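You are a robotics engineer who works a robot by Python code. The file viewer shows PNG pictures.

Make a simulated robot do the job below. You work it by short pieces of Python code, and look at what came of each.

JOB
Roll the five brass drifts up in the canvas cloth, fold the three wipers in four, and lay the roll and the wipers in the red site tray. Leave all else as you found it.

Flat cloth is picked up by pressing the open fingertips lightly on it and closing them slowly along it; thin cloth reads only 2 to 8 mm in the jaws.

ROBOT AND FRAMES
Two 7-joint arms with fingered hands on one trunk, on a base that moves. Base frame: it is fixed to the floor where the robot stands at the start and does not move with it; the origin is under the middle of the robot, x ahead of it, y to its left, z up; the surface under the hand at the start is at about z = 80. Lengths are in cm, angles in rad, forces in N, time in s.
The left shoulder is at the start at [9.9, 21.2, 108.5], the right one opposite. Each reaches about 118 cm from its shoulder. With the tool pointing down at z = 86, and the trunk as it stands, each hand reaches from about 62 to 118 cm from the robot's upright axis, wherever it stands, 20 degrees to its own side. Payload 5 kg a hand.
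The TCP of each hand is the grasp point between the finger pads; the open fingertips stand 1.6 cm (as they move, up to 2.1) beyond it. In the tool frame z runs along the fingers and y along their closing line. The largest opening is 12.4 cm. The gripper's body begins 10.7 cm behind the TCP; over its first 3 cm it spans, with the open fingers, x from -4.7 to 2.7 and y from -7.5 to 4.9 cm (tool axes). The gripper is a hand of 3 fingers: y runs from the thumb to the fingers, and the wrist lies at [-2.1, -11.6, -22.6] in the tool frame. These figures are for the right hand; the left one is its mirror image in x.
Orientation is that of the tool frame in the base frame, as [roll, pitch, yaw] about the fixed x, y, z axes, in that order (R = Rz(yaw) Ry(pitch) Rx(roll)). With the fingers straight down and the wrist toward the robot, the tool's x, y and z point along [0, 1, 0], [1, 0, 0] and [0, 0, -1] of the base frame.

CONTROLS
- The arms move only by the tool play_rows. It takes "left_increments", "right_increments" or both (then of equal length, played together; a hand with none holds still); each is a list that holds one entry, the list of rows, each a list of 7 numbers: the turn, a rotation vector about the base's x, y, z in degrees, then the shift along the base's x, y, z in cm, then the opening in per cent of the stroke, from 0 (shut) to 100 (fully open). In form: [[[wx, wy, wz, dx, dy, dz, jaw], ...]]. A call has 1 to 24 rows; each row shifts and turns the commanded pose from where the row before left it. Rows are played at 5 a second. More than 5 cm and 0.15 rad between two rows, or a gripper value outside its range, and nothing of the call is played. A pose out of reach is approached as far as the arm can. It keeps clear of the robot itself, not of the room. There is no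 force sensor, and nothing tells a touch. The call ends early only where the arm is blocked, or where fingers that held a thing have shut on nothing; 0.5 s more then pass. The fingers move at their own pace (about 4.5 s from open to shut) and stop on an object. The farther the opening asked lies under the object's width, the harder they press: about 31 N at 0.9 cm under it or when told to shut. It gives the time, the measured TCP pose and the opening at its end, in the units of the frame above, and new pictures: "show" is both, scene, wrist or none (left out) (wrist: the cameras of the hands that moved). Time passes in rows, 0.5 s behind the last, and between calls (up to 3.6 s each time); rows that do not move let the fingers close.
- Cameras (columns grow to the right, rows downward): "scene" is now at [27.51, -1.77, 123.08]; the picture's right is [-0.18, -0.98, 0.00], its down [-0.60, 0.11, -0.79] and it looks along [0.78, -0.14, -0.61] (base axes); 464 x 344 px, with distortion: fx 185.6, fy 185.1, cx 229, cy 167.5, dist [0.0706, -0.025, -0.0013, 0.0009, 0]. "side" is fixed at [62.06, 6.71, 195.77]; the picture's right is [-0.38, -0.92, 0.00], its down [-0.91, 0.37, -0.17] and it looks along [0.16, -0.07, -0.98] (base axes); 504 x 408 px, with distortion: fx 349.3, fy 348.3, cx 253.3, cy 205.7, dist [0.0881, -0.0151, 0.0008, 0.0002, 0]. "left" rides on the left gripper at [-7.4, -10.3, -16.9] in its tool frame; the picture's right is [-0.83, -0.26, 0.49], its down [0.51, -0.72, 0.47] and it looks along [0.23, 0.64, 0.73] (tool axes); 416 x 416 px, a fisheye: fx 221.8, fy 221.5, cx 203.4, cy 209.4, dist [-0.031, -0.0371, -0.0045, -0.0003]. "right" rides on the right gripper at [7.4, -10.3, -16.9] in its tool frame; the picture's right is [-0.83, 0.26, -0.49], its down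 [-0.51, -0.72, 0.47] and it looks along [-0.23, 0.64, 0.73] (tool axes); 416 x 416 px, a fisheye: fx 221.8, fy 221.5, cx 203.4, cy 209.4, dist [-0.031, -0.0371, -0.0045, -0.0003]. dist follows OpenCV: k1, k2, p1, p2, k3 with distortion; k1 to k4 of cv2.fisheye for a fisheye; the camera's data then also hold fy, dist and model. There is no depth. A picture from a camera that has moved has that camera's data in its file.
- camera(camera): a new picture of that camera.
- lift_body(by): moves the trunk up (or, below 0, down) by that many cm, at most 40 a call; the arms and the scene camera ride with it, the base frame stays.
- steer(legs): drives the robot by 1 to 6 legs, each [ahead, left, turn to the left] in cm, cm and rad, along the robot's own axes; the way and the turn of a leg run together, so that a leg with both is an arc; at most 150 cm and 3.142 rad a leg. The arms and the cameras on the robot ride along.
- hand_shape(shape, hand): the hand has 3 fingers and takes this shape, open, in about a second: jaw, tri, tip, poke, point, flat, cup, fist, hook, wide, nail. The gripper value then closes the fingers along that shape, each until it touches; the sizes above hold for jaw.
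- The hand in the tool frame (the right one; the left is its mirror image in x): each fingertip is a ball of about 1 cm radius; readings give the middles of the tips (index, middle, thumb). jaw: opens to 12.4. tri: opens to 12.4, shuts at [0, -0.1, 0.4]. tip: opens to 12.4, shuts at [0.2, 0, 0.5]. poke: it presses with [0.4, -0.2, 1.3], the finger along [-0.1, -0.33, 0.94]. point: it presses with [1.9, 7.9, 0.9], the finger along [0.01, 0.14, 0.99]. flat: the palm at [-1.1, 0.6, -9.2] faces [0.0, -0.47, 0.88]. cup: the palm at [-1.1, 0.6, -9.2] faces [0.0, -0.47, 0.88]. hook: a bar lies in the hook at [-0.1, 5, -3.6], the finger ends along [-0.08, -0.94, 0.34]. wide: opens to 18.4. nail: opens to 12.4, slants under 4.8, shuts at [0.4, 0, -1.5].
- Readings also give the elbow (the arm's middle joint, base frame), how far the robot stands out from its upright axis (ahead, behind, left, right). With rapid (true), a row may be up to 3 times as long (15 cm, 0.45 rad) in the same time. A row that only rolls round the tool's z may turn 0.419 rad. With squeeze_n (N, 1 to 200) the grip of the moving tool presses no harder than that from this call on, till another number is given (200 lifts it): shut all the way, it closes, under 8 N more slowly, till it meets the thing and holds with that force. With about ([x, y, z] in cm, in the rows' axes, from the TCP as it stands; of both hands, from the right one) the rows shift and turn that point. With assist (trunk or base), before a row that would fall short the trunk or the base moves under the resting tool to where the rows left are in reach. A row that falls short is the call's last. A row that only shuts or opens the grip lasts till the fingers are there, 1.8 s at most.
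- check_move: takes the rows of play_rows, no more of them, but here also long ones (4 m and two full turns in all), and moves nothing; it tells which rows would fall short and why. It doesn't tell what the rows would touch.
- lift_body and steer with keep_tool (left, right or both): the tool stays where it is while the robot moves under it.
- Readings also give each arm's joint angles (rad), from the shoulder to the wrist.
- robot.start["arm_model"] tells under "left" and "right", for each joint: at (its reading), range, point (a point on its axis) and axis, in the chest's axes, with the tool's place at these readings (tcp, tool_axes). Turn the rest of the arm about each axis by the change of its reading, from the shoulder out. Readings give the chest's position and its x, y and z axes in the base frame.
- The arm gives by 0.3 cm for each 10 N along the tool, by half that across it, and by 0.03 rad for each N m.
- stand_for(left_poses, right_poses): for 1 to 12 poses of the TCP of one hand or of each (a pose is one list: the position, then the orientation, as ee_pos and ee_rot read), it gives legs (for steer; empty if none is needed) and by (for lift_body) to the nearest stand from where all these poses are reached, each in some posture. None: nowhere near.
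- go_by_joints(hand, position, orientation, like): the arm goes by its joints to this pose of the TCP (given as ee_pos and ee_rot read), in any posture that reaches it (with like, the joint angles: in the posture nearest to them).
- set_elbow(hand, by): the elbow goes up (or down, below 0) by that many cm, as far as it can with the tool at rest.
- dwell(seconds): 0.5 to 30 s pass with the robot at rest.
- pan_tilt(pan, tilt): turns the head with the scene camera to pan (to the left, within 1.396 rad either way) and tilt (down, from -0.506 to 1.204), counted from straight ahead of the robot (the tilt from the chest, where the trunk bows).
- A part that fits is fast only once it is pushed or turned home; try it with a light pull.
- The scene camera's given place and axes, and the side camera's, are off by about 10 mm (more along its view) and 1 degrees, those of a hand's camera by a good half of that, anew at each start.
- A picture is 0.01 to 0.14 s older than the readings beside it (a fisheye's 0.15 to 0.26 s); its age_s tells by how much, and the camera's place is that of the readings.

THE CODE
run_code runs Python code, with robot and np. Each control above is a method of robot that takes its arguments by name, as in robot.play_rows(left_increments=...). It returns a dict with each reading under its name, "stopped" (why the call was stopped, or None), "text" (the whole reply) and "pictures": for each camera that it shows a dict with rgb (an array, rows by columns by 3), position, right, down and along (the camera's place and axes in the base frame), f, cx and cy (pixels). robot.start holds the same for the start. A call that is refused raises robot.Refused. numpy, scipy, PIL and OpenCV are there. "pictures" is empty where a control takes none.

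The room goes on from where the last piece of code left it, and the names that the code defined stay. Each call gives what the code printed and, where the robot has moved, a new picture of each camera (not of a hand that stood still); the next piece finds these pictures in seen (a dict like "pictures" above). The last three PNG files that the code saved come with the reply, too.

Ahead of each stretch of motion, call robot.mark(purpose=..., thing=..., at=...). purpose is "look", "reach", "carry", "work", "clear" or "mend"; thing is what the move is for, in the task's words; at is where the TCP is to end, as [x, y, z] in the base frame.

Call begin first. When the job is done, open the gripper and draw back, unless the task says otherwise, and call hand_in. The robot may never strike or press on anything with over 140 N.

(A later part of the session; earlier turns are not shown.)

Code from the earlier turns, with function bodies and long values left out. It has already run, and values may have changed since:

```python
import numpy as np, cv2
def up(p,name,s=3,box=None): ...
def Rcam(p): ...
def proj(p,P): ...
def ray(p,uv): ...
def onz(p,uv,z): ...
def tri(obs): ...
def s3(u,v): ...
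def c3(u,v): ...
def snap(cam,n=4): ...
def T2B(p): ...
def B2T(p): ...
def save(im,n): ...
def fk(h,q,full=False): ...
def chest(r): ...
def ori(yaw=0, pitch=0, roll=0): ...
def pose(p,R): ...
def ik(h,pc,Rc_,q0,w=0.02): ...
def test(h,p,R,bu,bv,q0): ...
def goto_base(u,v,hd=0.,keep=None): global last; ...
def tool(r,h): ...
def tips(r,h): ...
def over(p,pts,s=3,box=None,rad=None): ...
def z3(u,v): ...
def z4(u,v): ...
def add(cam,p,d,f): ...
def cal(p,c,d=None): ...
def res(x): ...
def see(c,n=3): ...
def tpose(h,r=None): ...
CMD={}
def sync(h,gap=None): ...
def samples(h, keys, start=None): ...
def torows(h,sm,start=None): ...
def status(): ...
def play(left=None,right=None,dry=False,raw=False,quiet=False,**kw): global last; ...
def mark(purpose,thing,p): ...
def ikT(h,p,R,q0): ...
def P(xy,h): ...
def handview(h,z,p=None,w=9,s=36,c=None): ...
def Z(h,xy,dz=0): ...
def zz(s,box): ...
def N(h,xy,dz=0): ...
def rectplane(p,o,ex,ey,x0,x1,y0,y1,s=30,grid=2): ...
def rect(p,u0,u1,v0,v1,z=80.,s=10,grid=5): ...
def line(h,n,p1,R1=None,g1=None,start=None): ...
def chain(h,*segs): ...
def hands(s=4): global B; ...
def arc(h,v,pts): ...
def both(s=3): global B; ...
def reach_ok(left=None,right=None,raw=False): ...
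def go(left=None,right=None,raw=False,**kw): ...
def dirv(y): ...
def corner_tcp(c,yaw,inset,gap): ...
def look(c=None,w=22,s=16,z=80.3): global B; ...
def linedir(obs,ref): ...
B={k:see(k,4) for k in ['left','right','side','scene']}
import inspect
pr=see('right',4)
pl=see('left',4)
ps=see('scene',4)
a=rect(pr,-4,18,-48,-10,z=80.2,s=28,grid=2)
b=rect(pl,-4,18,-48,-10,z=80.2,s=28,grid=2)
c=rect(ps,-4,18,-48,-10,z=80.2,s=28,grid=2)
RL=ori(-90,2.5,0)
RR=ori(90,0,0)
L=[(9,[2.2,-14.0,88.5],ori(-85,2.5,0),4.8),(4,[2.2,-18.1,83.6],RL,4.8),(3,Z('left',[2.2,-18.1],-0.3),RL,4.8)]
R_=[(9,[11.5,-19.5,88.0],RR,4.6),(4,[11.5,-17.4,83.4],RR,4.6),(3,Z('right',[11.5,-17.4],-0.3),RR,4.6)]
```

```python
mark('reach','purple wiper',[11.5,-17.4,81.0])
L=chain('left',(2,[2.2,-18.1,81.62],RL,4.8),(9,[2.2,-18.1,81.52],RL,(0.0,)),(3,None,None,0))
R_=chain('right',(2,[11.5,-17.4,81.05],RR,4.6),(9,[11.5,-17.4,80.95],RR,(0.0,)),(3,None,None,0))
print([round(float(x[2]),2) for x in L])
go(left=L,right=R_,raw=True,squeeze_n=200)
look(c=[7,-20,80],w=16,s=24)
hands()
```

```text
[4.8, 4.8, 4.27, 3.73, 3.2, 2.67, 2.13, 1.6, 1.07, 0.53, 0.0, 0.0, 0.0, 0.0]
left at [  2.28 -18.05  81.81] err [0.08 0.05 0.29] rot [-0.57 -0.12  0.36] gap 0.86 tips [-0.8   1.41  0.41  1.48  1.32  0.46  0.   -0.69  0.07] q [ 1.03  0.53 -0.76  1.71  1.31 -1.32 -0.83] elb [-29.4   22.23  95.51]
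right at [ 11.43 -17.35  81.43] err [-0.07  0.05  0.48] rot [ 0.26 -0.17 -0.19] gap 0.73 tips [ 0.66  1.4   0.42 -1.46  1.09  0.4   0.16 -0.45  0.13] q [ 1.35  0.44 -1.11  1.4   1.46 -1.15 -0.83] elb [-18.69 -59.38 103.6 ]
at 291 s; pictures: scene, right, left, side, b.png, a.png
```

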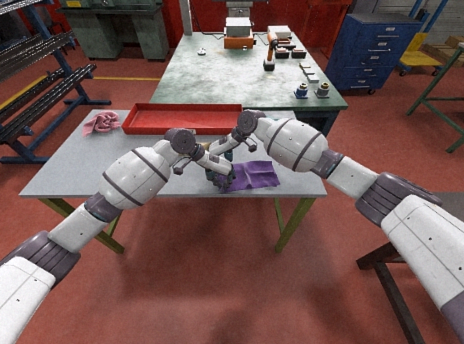

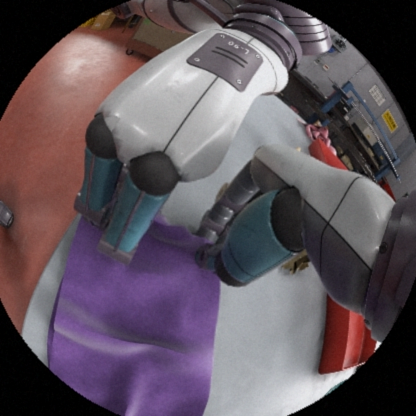

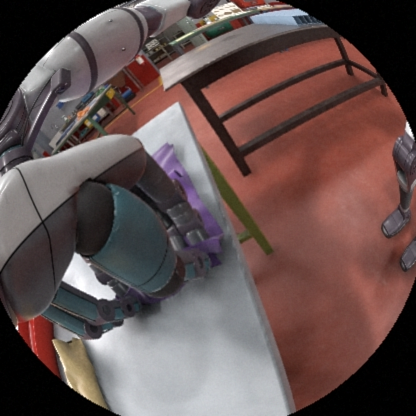

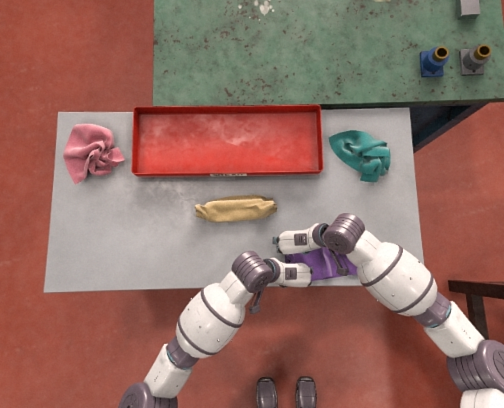

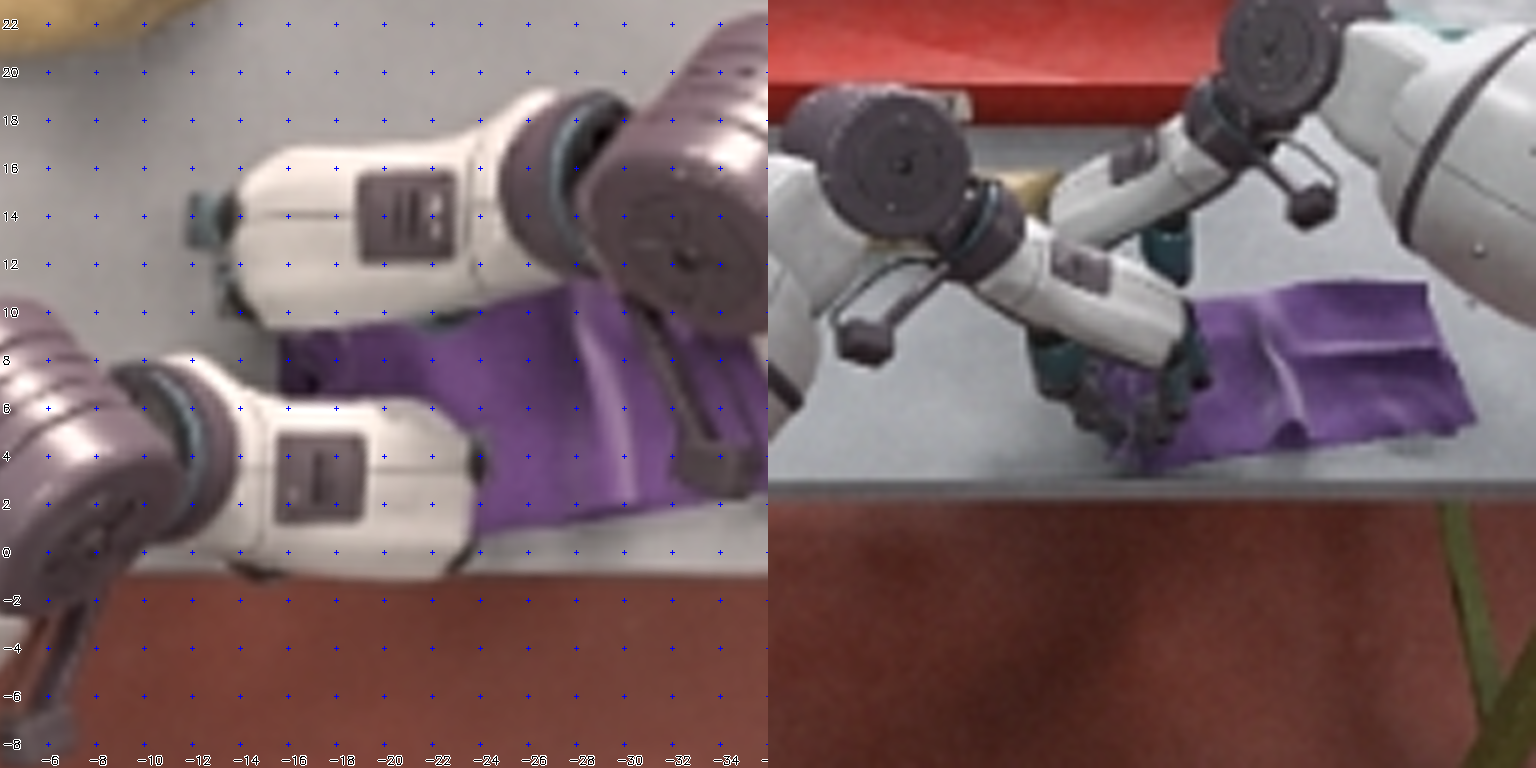

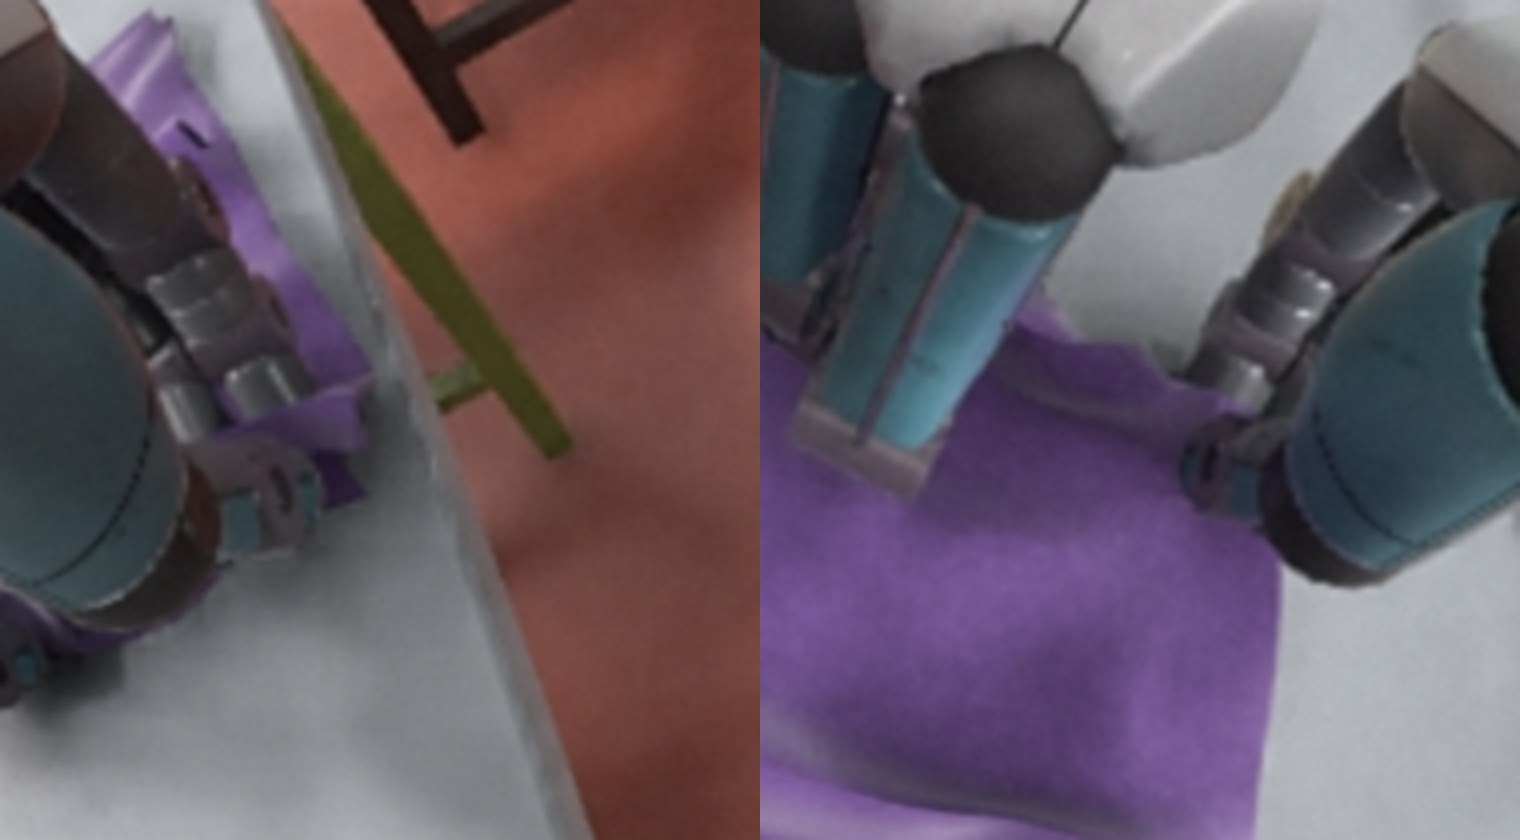

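```python
mark('work','purple wiper',[12.5,-9,86])
go(left=[(5,[2.2,-17.7,84.0],RL,0),(6,[3.2,-9.6,86.4],RL,0)],right=[(5,[11.5,-17.0,83.5],RR,0),(6,[12.5,-8.9,85.9],RR,0)])
look(c=[7,-18,80],w=20,s=19)
```

```text
left at [ 3.26 -9.56 86.41] err [0.06 0.04 0.01] rot [-0.4   0.11  0.25] gap 0.84 tips [-0.8   1.41  0.41  1.58  1.36  0.41  0.   -0.69  0.07] q [ 1.04  0.65 -0.68  1.74  1.44 -1.4  -0.88] elb [-30.58  27.14  98.59]
right at [12.46 -8.91 85.93] err [-0.04 -0.01  0.03] rot [-0.02  0.11 -0.19] gap 0.4 tips [ 0.57  1.29  0.56 -1.63  0.81  0.37  0.02 -0.43  0.16] q [ 1.43  0.3  -1.13  1.34  1.42 -1.18 -0.73] elb [-15.22 -53.08 105.59]
at 293 s; pictures: scene, right, left, side, a.png, b.png
```

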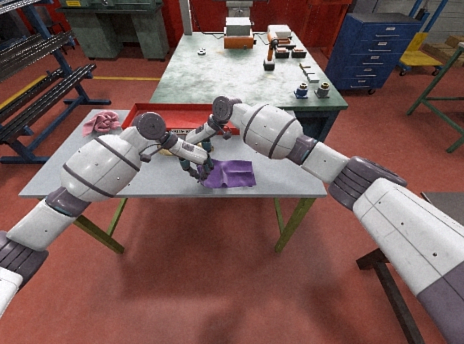

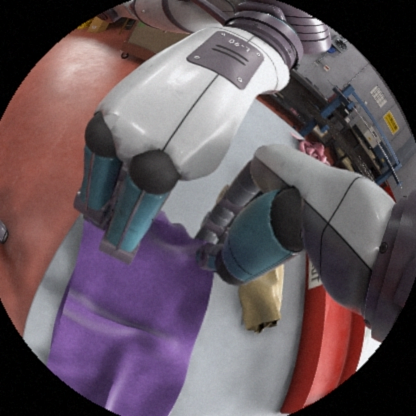

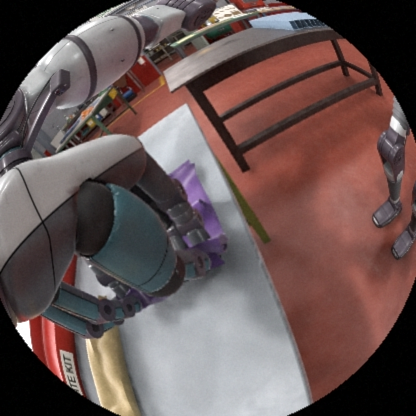

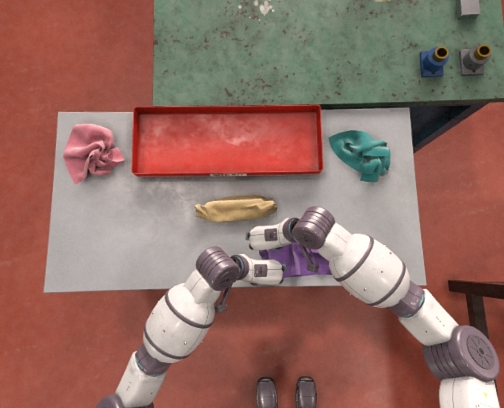

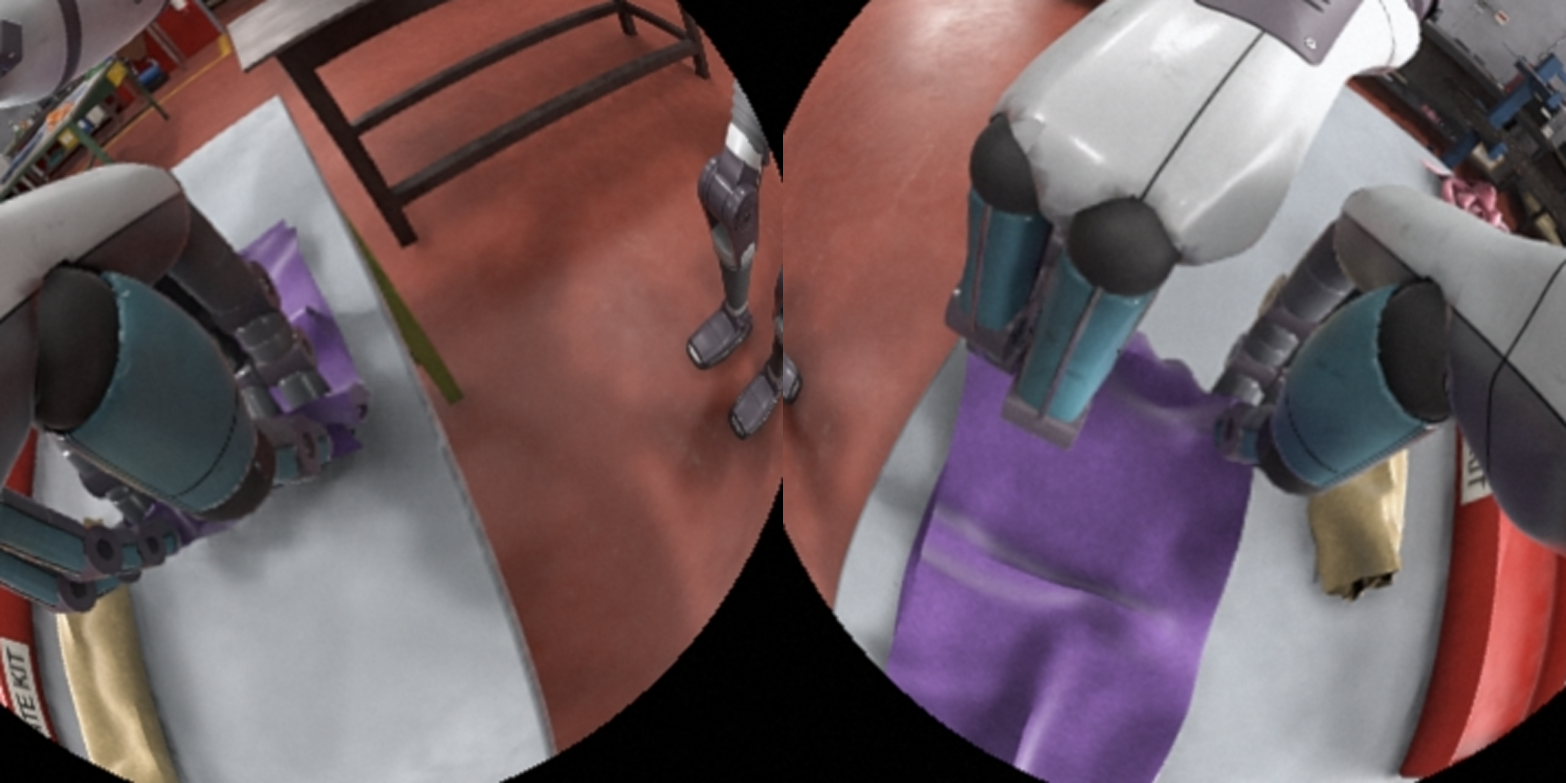

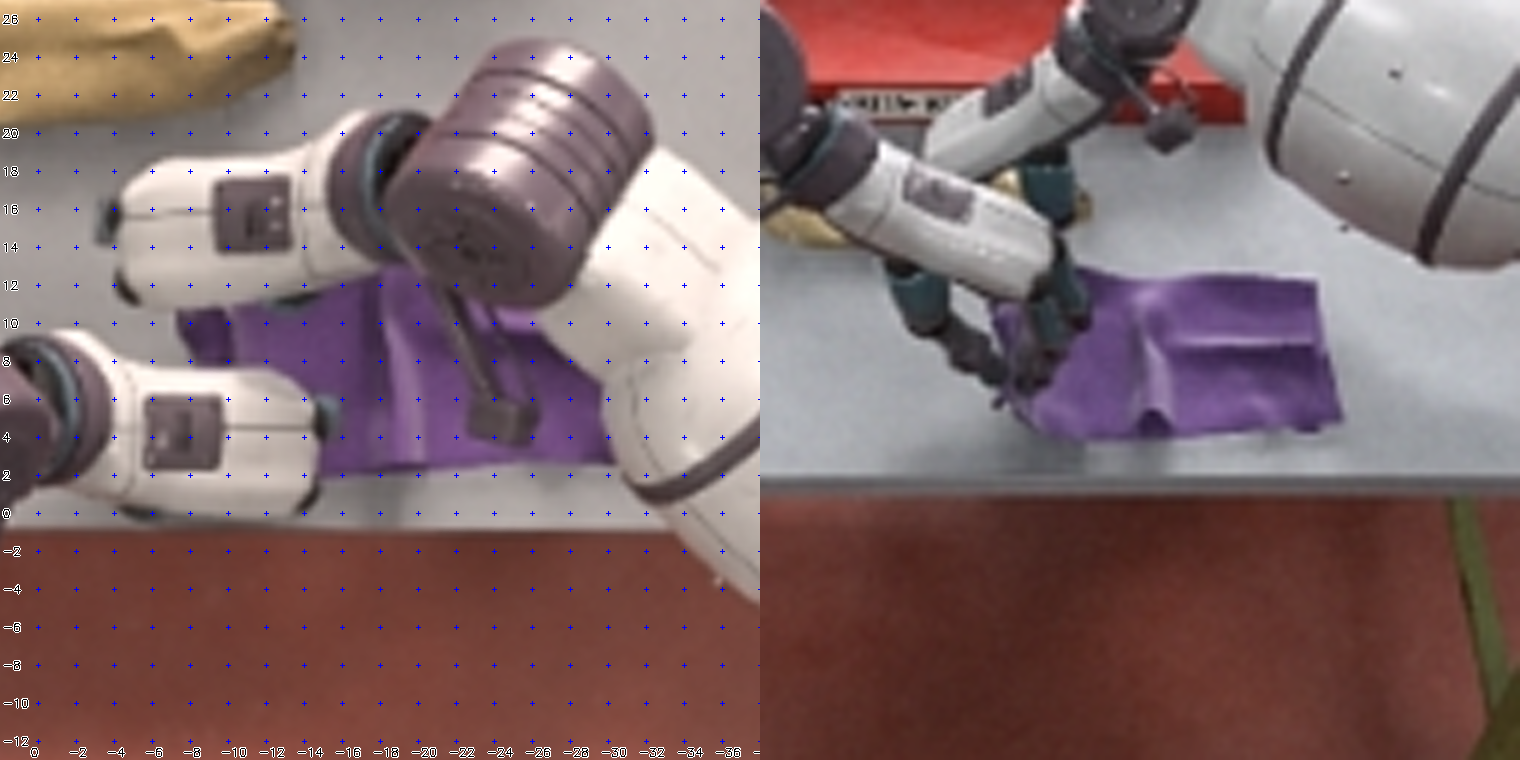

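```python
a=rect(B['right'],-4,20,-38,-6,z=80.2,s=28,grid=2); c=rect(B['scene'],-4,20,-38,-6,z=80.2,s=28,grid=2)
save(np.hstack([a,c]),'a.png')
def pair(n,v,h,tilt,u=(3.2,12.5),g=(0,0)):
    # h: height of the TCP over fingertip contact; tilt>0: palms toward -v
    return (n,[u[0],v-0.35,81.9+h],ori(-90,2.5-tilt,0),g[0]),(n,[u[1],v+0.35,81.45+h],ori(90,tilt,0),g[1])
K=[pair(7,6.5,5.0,0),pair(3,7.5,7.0,0),pair(4,2.0,9.0,12),pair(5,-4.0,4.6,33)]
L=[k[0] for k in K];R_=[k[1] for k in K]
play(left=L,right=R_,dry=True);
```

```text
left 19 rows, max step 3.22 0.073
right 19 rows, max step 3.22 0.073
every row is in reach
left fingertips at the last pose, as now bent (base frame): [[58.9, 8.3, 85.4], [61.1, 7.4, 85.4], [60.2, 9.5, 86.7]]
right fingertips at the last pose, as now bent (base frame): [[68.7, 7.7, 86.3], [70.6, 6.4, 86.2], [68.7, 5.9, 85.7]]
at 293 s; pictures: scene, side, a.png
```

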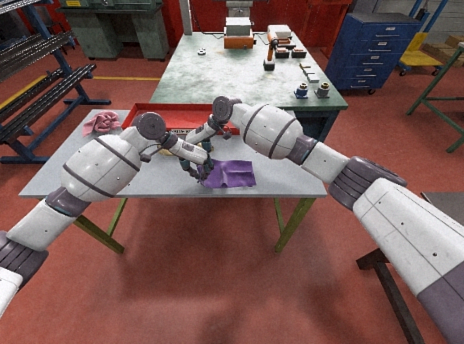

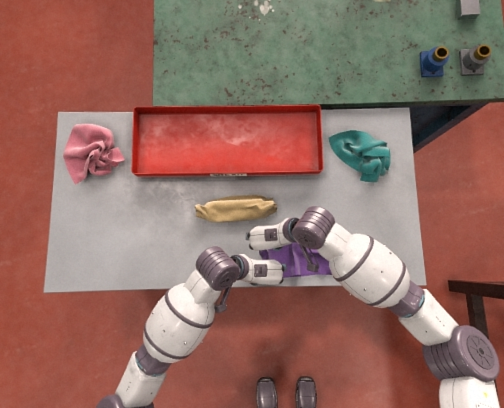

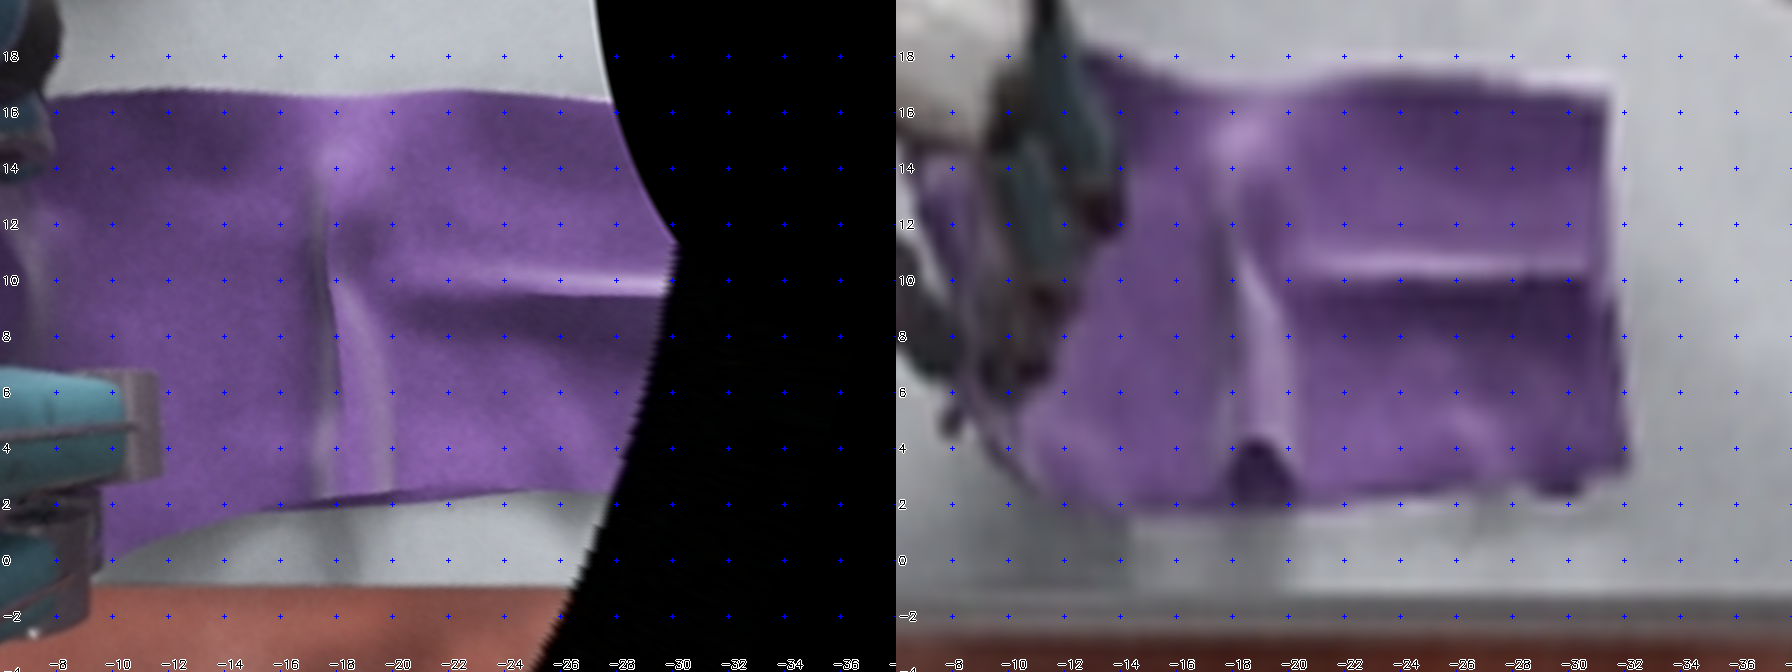

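```python
mark('work','purple wiper',[12.5,-3.65,86.0])
go(left=L,right=R_)
look(c=[8,-4,80],w=18,s=21)
```

```text
left at [ 3.27 -4.27 86.47] err [ 0.07  0.08 -0.03] rot [-0.33  0.17  0.13] gap 0.42 tips [-0.94  1.22  0.44  1.63  1.11  0.4  -0.07 -0.93  0.32] q [ 1.24  0.61 -0.92  1.76  1.1  -1.73 -0.68] elb [-24.75  25.43 102.88]
right at [12.46 -3.59 86.04] err [-0.04  0.06 -0.01] rot [-0.14 -0.06  0.1 ] gap 0.37 tips [ 0.57  1.29  0.56 -1.63  0.81  0.37  0.   -0.51  0.12] q [ 1.17  0.25 -0.83  1.26  1.76 -1.   -1.19] elb [-21.43 -51.2   96.49]
at 298 s; pictures: scene, right, left, side, a.png, b.png
```

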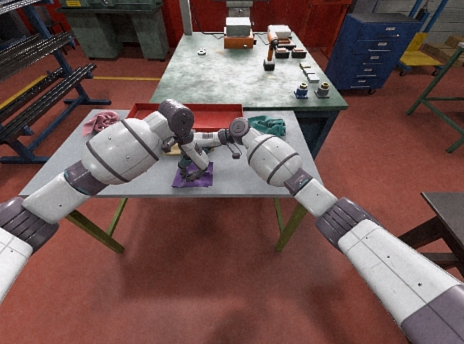

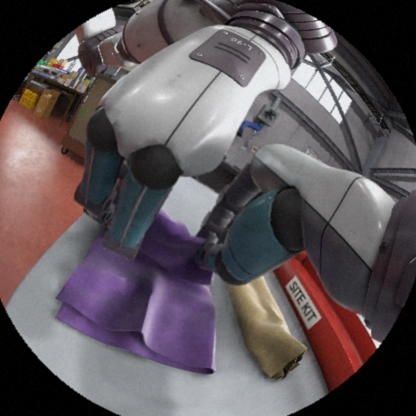

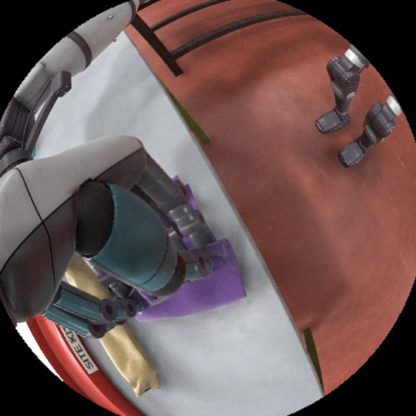

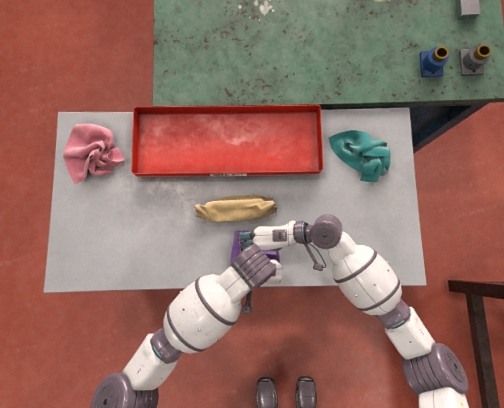

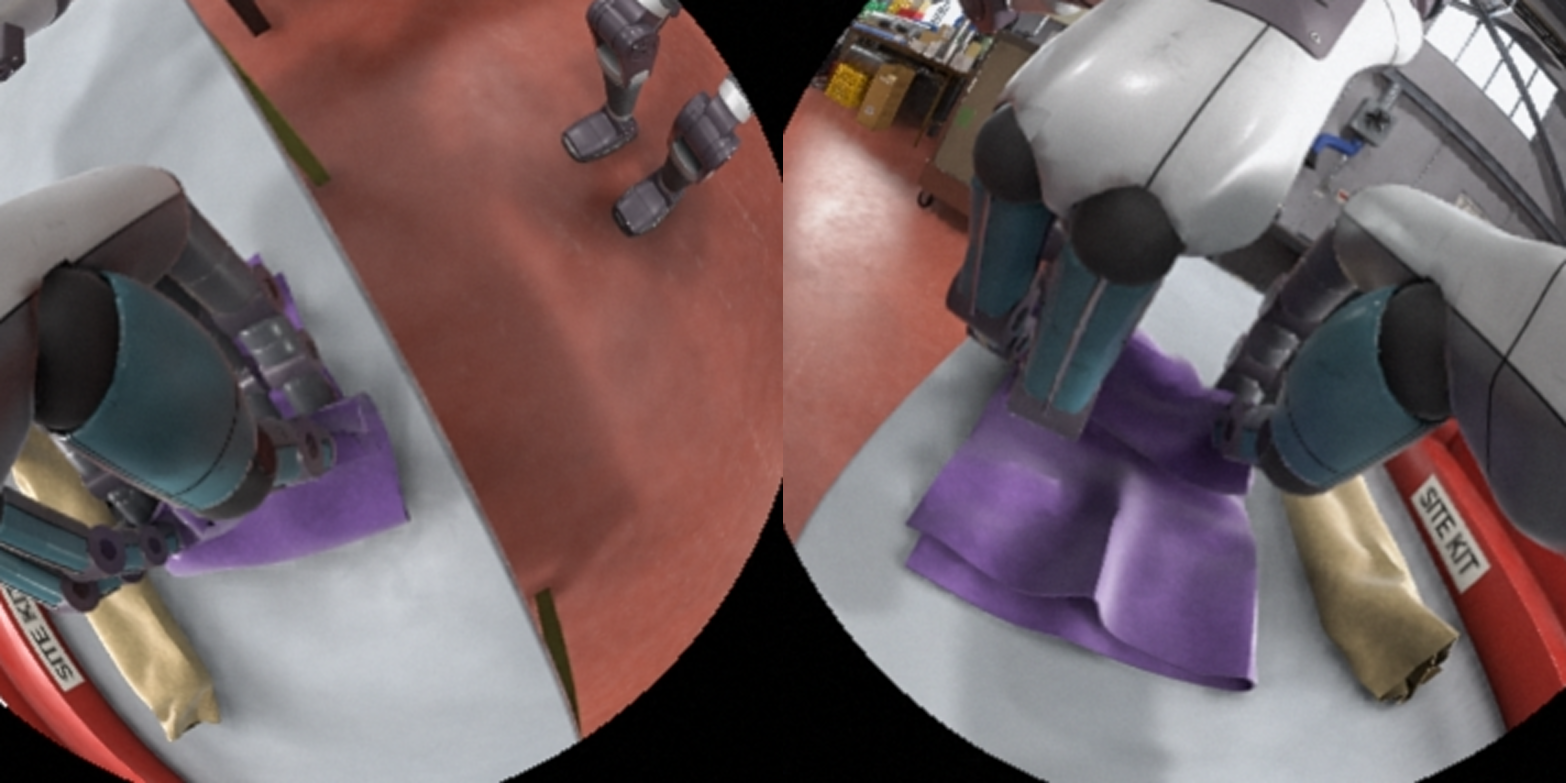

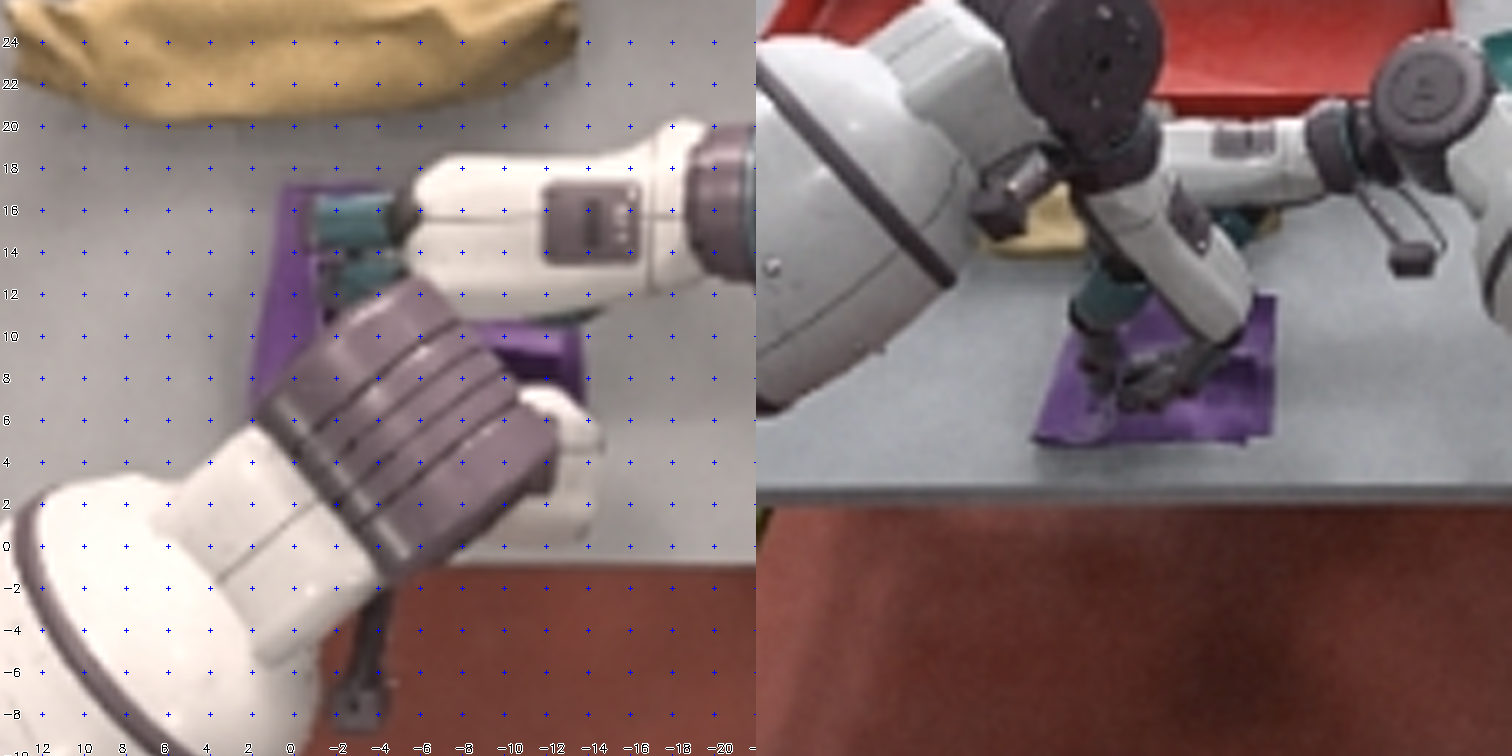

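```python
hands()
a=rect(B['left'],-2,22,-18,8,z=80.6,s=22,grid=2);b=rect(B['right'],-2,22,-18,8,z=80.3,s=22,grid=2); c=rect(B['scene'],-2,22,-18,8,z=80.4,s=22,grid=2) if 'scene' in B else rect(see('scene'),-2,22,-18,8,z=80.4,s=22,grid=2)
save(np.hstack([a,b,c]),'b.png')
```

```text
at 298 s; pictures: a.png, b.png
```

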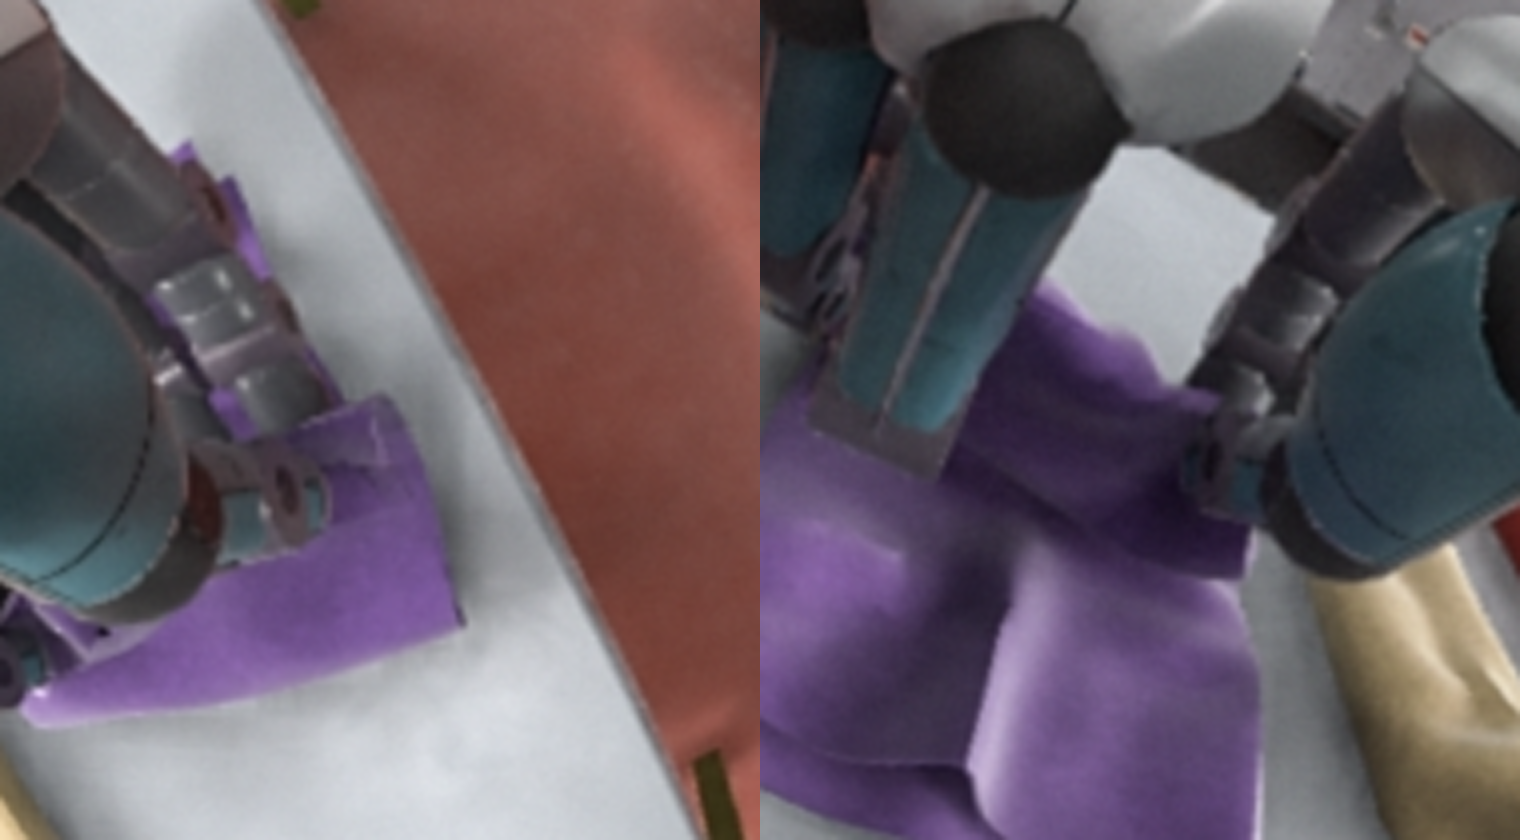

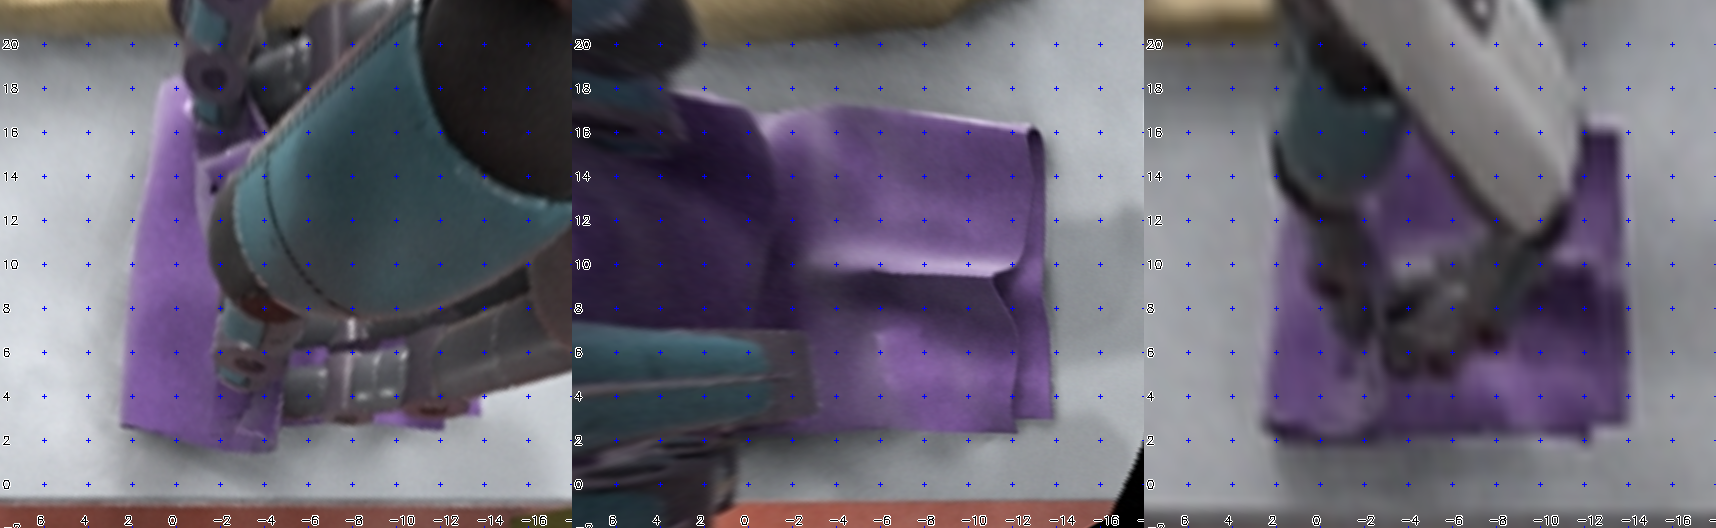

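```python
U=(4.7,14.0)
def pr2(n,vl,vr,h,tilt,g,u=U):
    return (n,[u[0],vl,81.9+h],ori(-90,2.5-tilt,0),g),(n,[u[1],vr,81.5+h],ori(90,tilt,0),g)
K=[pr2(5,-9.0,-9.2,2.0,35,0)]
mark('work','purple wiper',[14,-9.2,83.5])
go(left=[k[0] for k in K],right=[k[1] for k in K])
look(c=[9,-6,80],w=16,s=21)
a=rect(B['left'],-2,22,-18,8,z=80.6,s=22,grid=2);b=rect(B['right'],-2,22,-18,8,z=80.3,s=22,grid=2); c=rect(B['scene'],-2,22,-18,8,z=80.4,s=22,grid=2)
save(np.hstack([a,b,c]),'b.png')
```

```text
left at [ 4.75 -8.98 83.92] err [0.05 0.02 0.02] rot [-0.61 -0.06  0.31] gap 0.42 tips [-0.94  1.22  0.44  1.63  1.11  0.4  -0.07 -0.93  0.32] q [ 1.25  0.52 -0.97  1.67  1.02 -1.72 -0.66] elb [-22.64  21.13 101.7 ]
right at [13.93 -9.15 83.52] err [-0.07  0.05  0.02] rot [ 0.04 -0.11  0.04] gap 0.37 tips [ 0.57  1.29  0.56 -1.63  0.81  0.37  0.   -0.51  0.12] q [ 1.14  0.28 -0.78  1.2   1.85 -1.06 -1.32] elb [-22.6  -53.18  95.8 ]
at 299 s; pictures: scene, right, left, side, a.png, b.png
```

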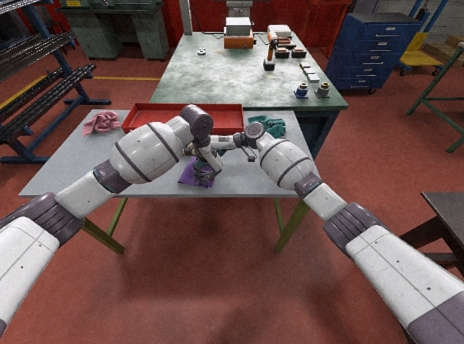

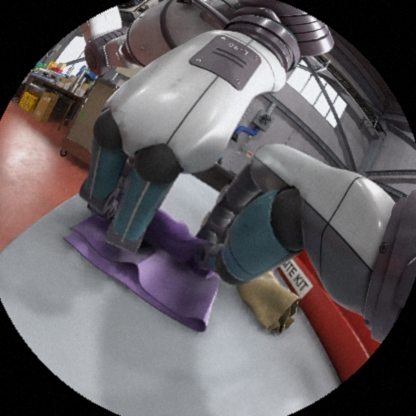

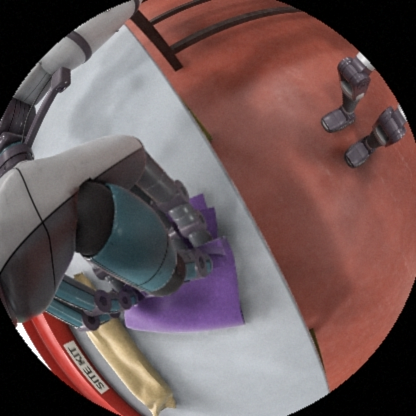

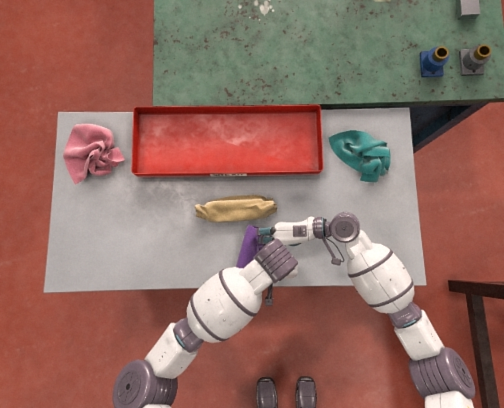

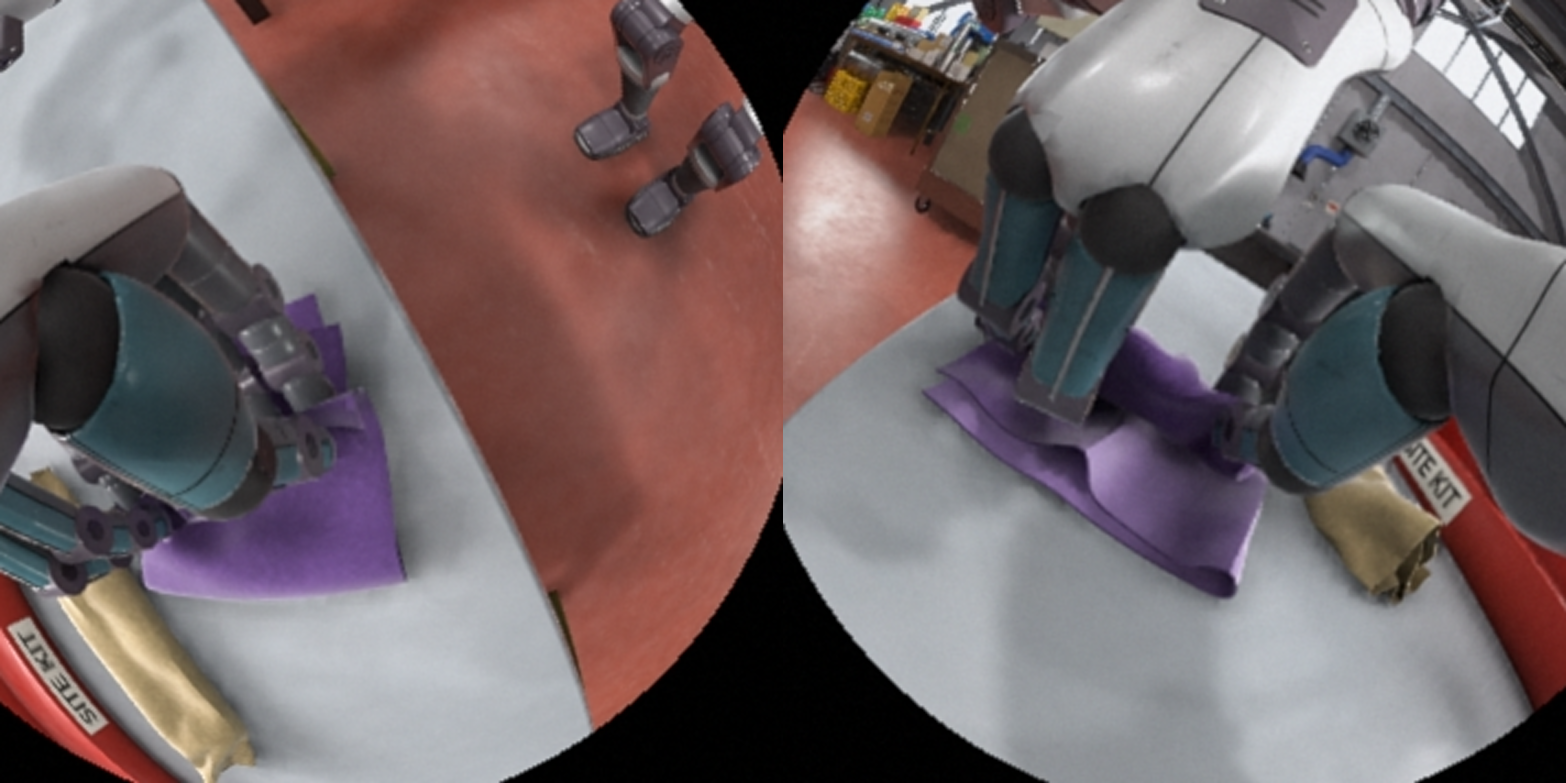

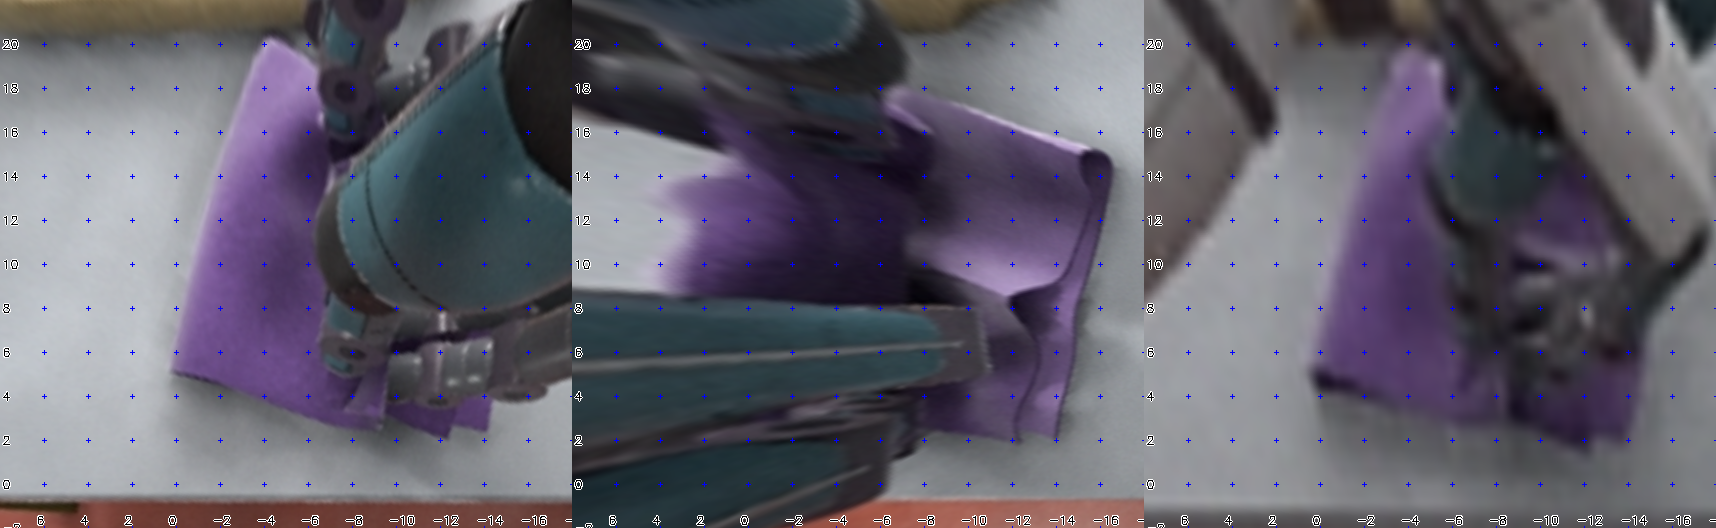

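```python
mark('clear','purple wiper',[13,-19,91])
def pr3(n,pl,pr_,tilt,g):
    return (n,pl,ori(-90,2.5-tilt,0),g),(n,pr_,ori(90,tilt,0),g)
K=[pr3(2,[4.5,-9.6,84.1],[13.6,-10.6,83.9],35,0),
   pr3(5,[4.3,-10.4,84.7],[13.4,-11.6,84.4],35,3.0),
   pr3(5,[3.4,-15.5,85.6],[12.6,-16.8,85.3],35,3.0),
   pr3(4,[3.0,-18.0,91.0],[12.6,-19.5,90.7],25,3.0)]
go(left=[k[0] for k in K],right=[k[1] for k in K])
look(c=[9,-8,80],w=16,s=21)
a=rect(B['left'],-2,24,-22,6,z=80.6,s=20,grid=2);b=rect(B['right'],-2,24,-22,6,z=80.6,s=20,grid=2); c=rect(B['scene'],-2,24,-22,6,z=80.6,s=20,grid=2)
save(np.hstack([a,b,c]),'c.png')
```

```text
left at [  3.07 -17.86  90.99] err [ 0.07  0.14 -0.01] rot [-0.29 -0.17  0.08] gap 3.08 tips [-0.97  2.44  0.5   1.6   2.48  0.52 -0.05 -2.58  0.4 ] q [ 1.28  0.43 -0.91  1.75  1.12 -1.73 -0.55] elb [-20.45  17.43 101.9 ]
right at [ 12.54 -19.52  90.58] err [-0.06 -0.02 -0.12] rot [ 0.01 -0.11 -0.19] gap 3.12 tips [ 0.91  2.54  0.51 -1.64  2.51  0.54  0.01 -2.52  0.35] q [ 1.21  0.5  -0.81  1.43  1.78 -1.13 -1.09] elb [-22.76 -62.66 100.6 ]
at 303 s; pictures: scene, right, left, side, a.png, b.png, c.png
```

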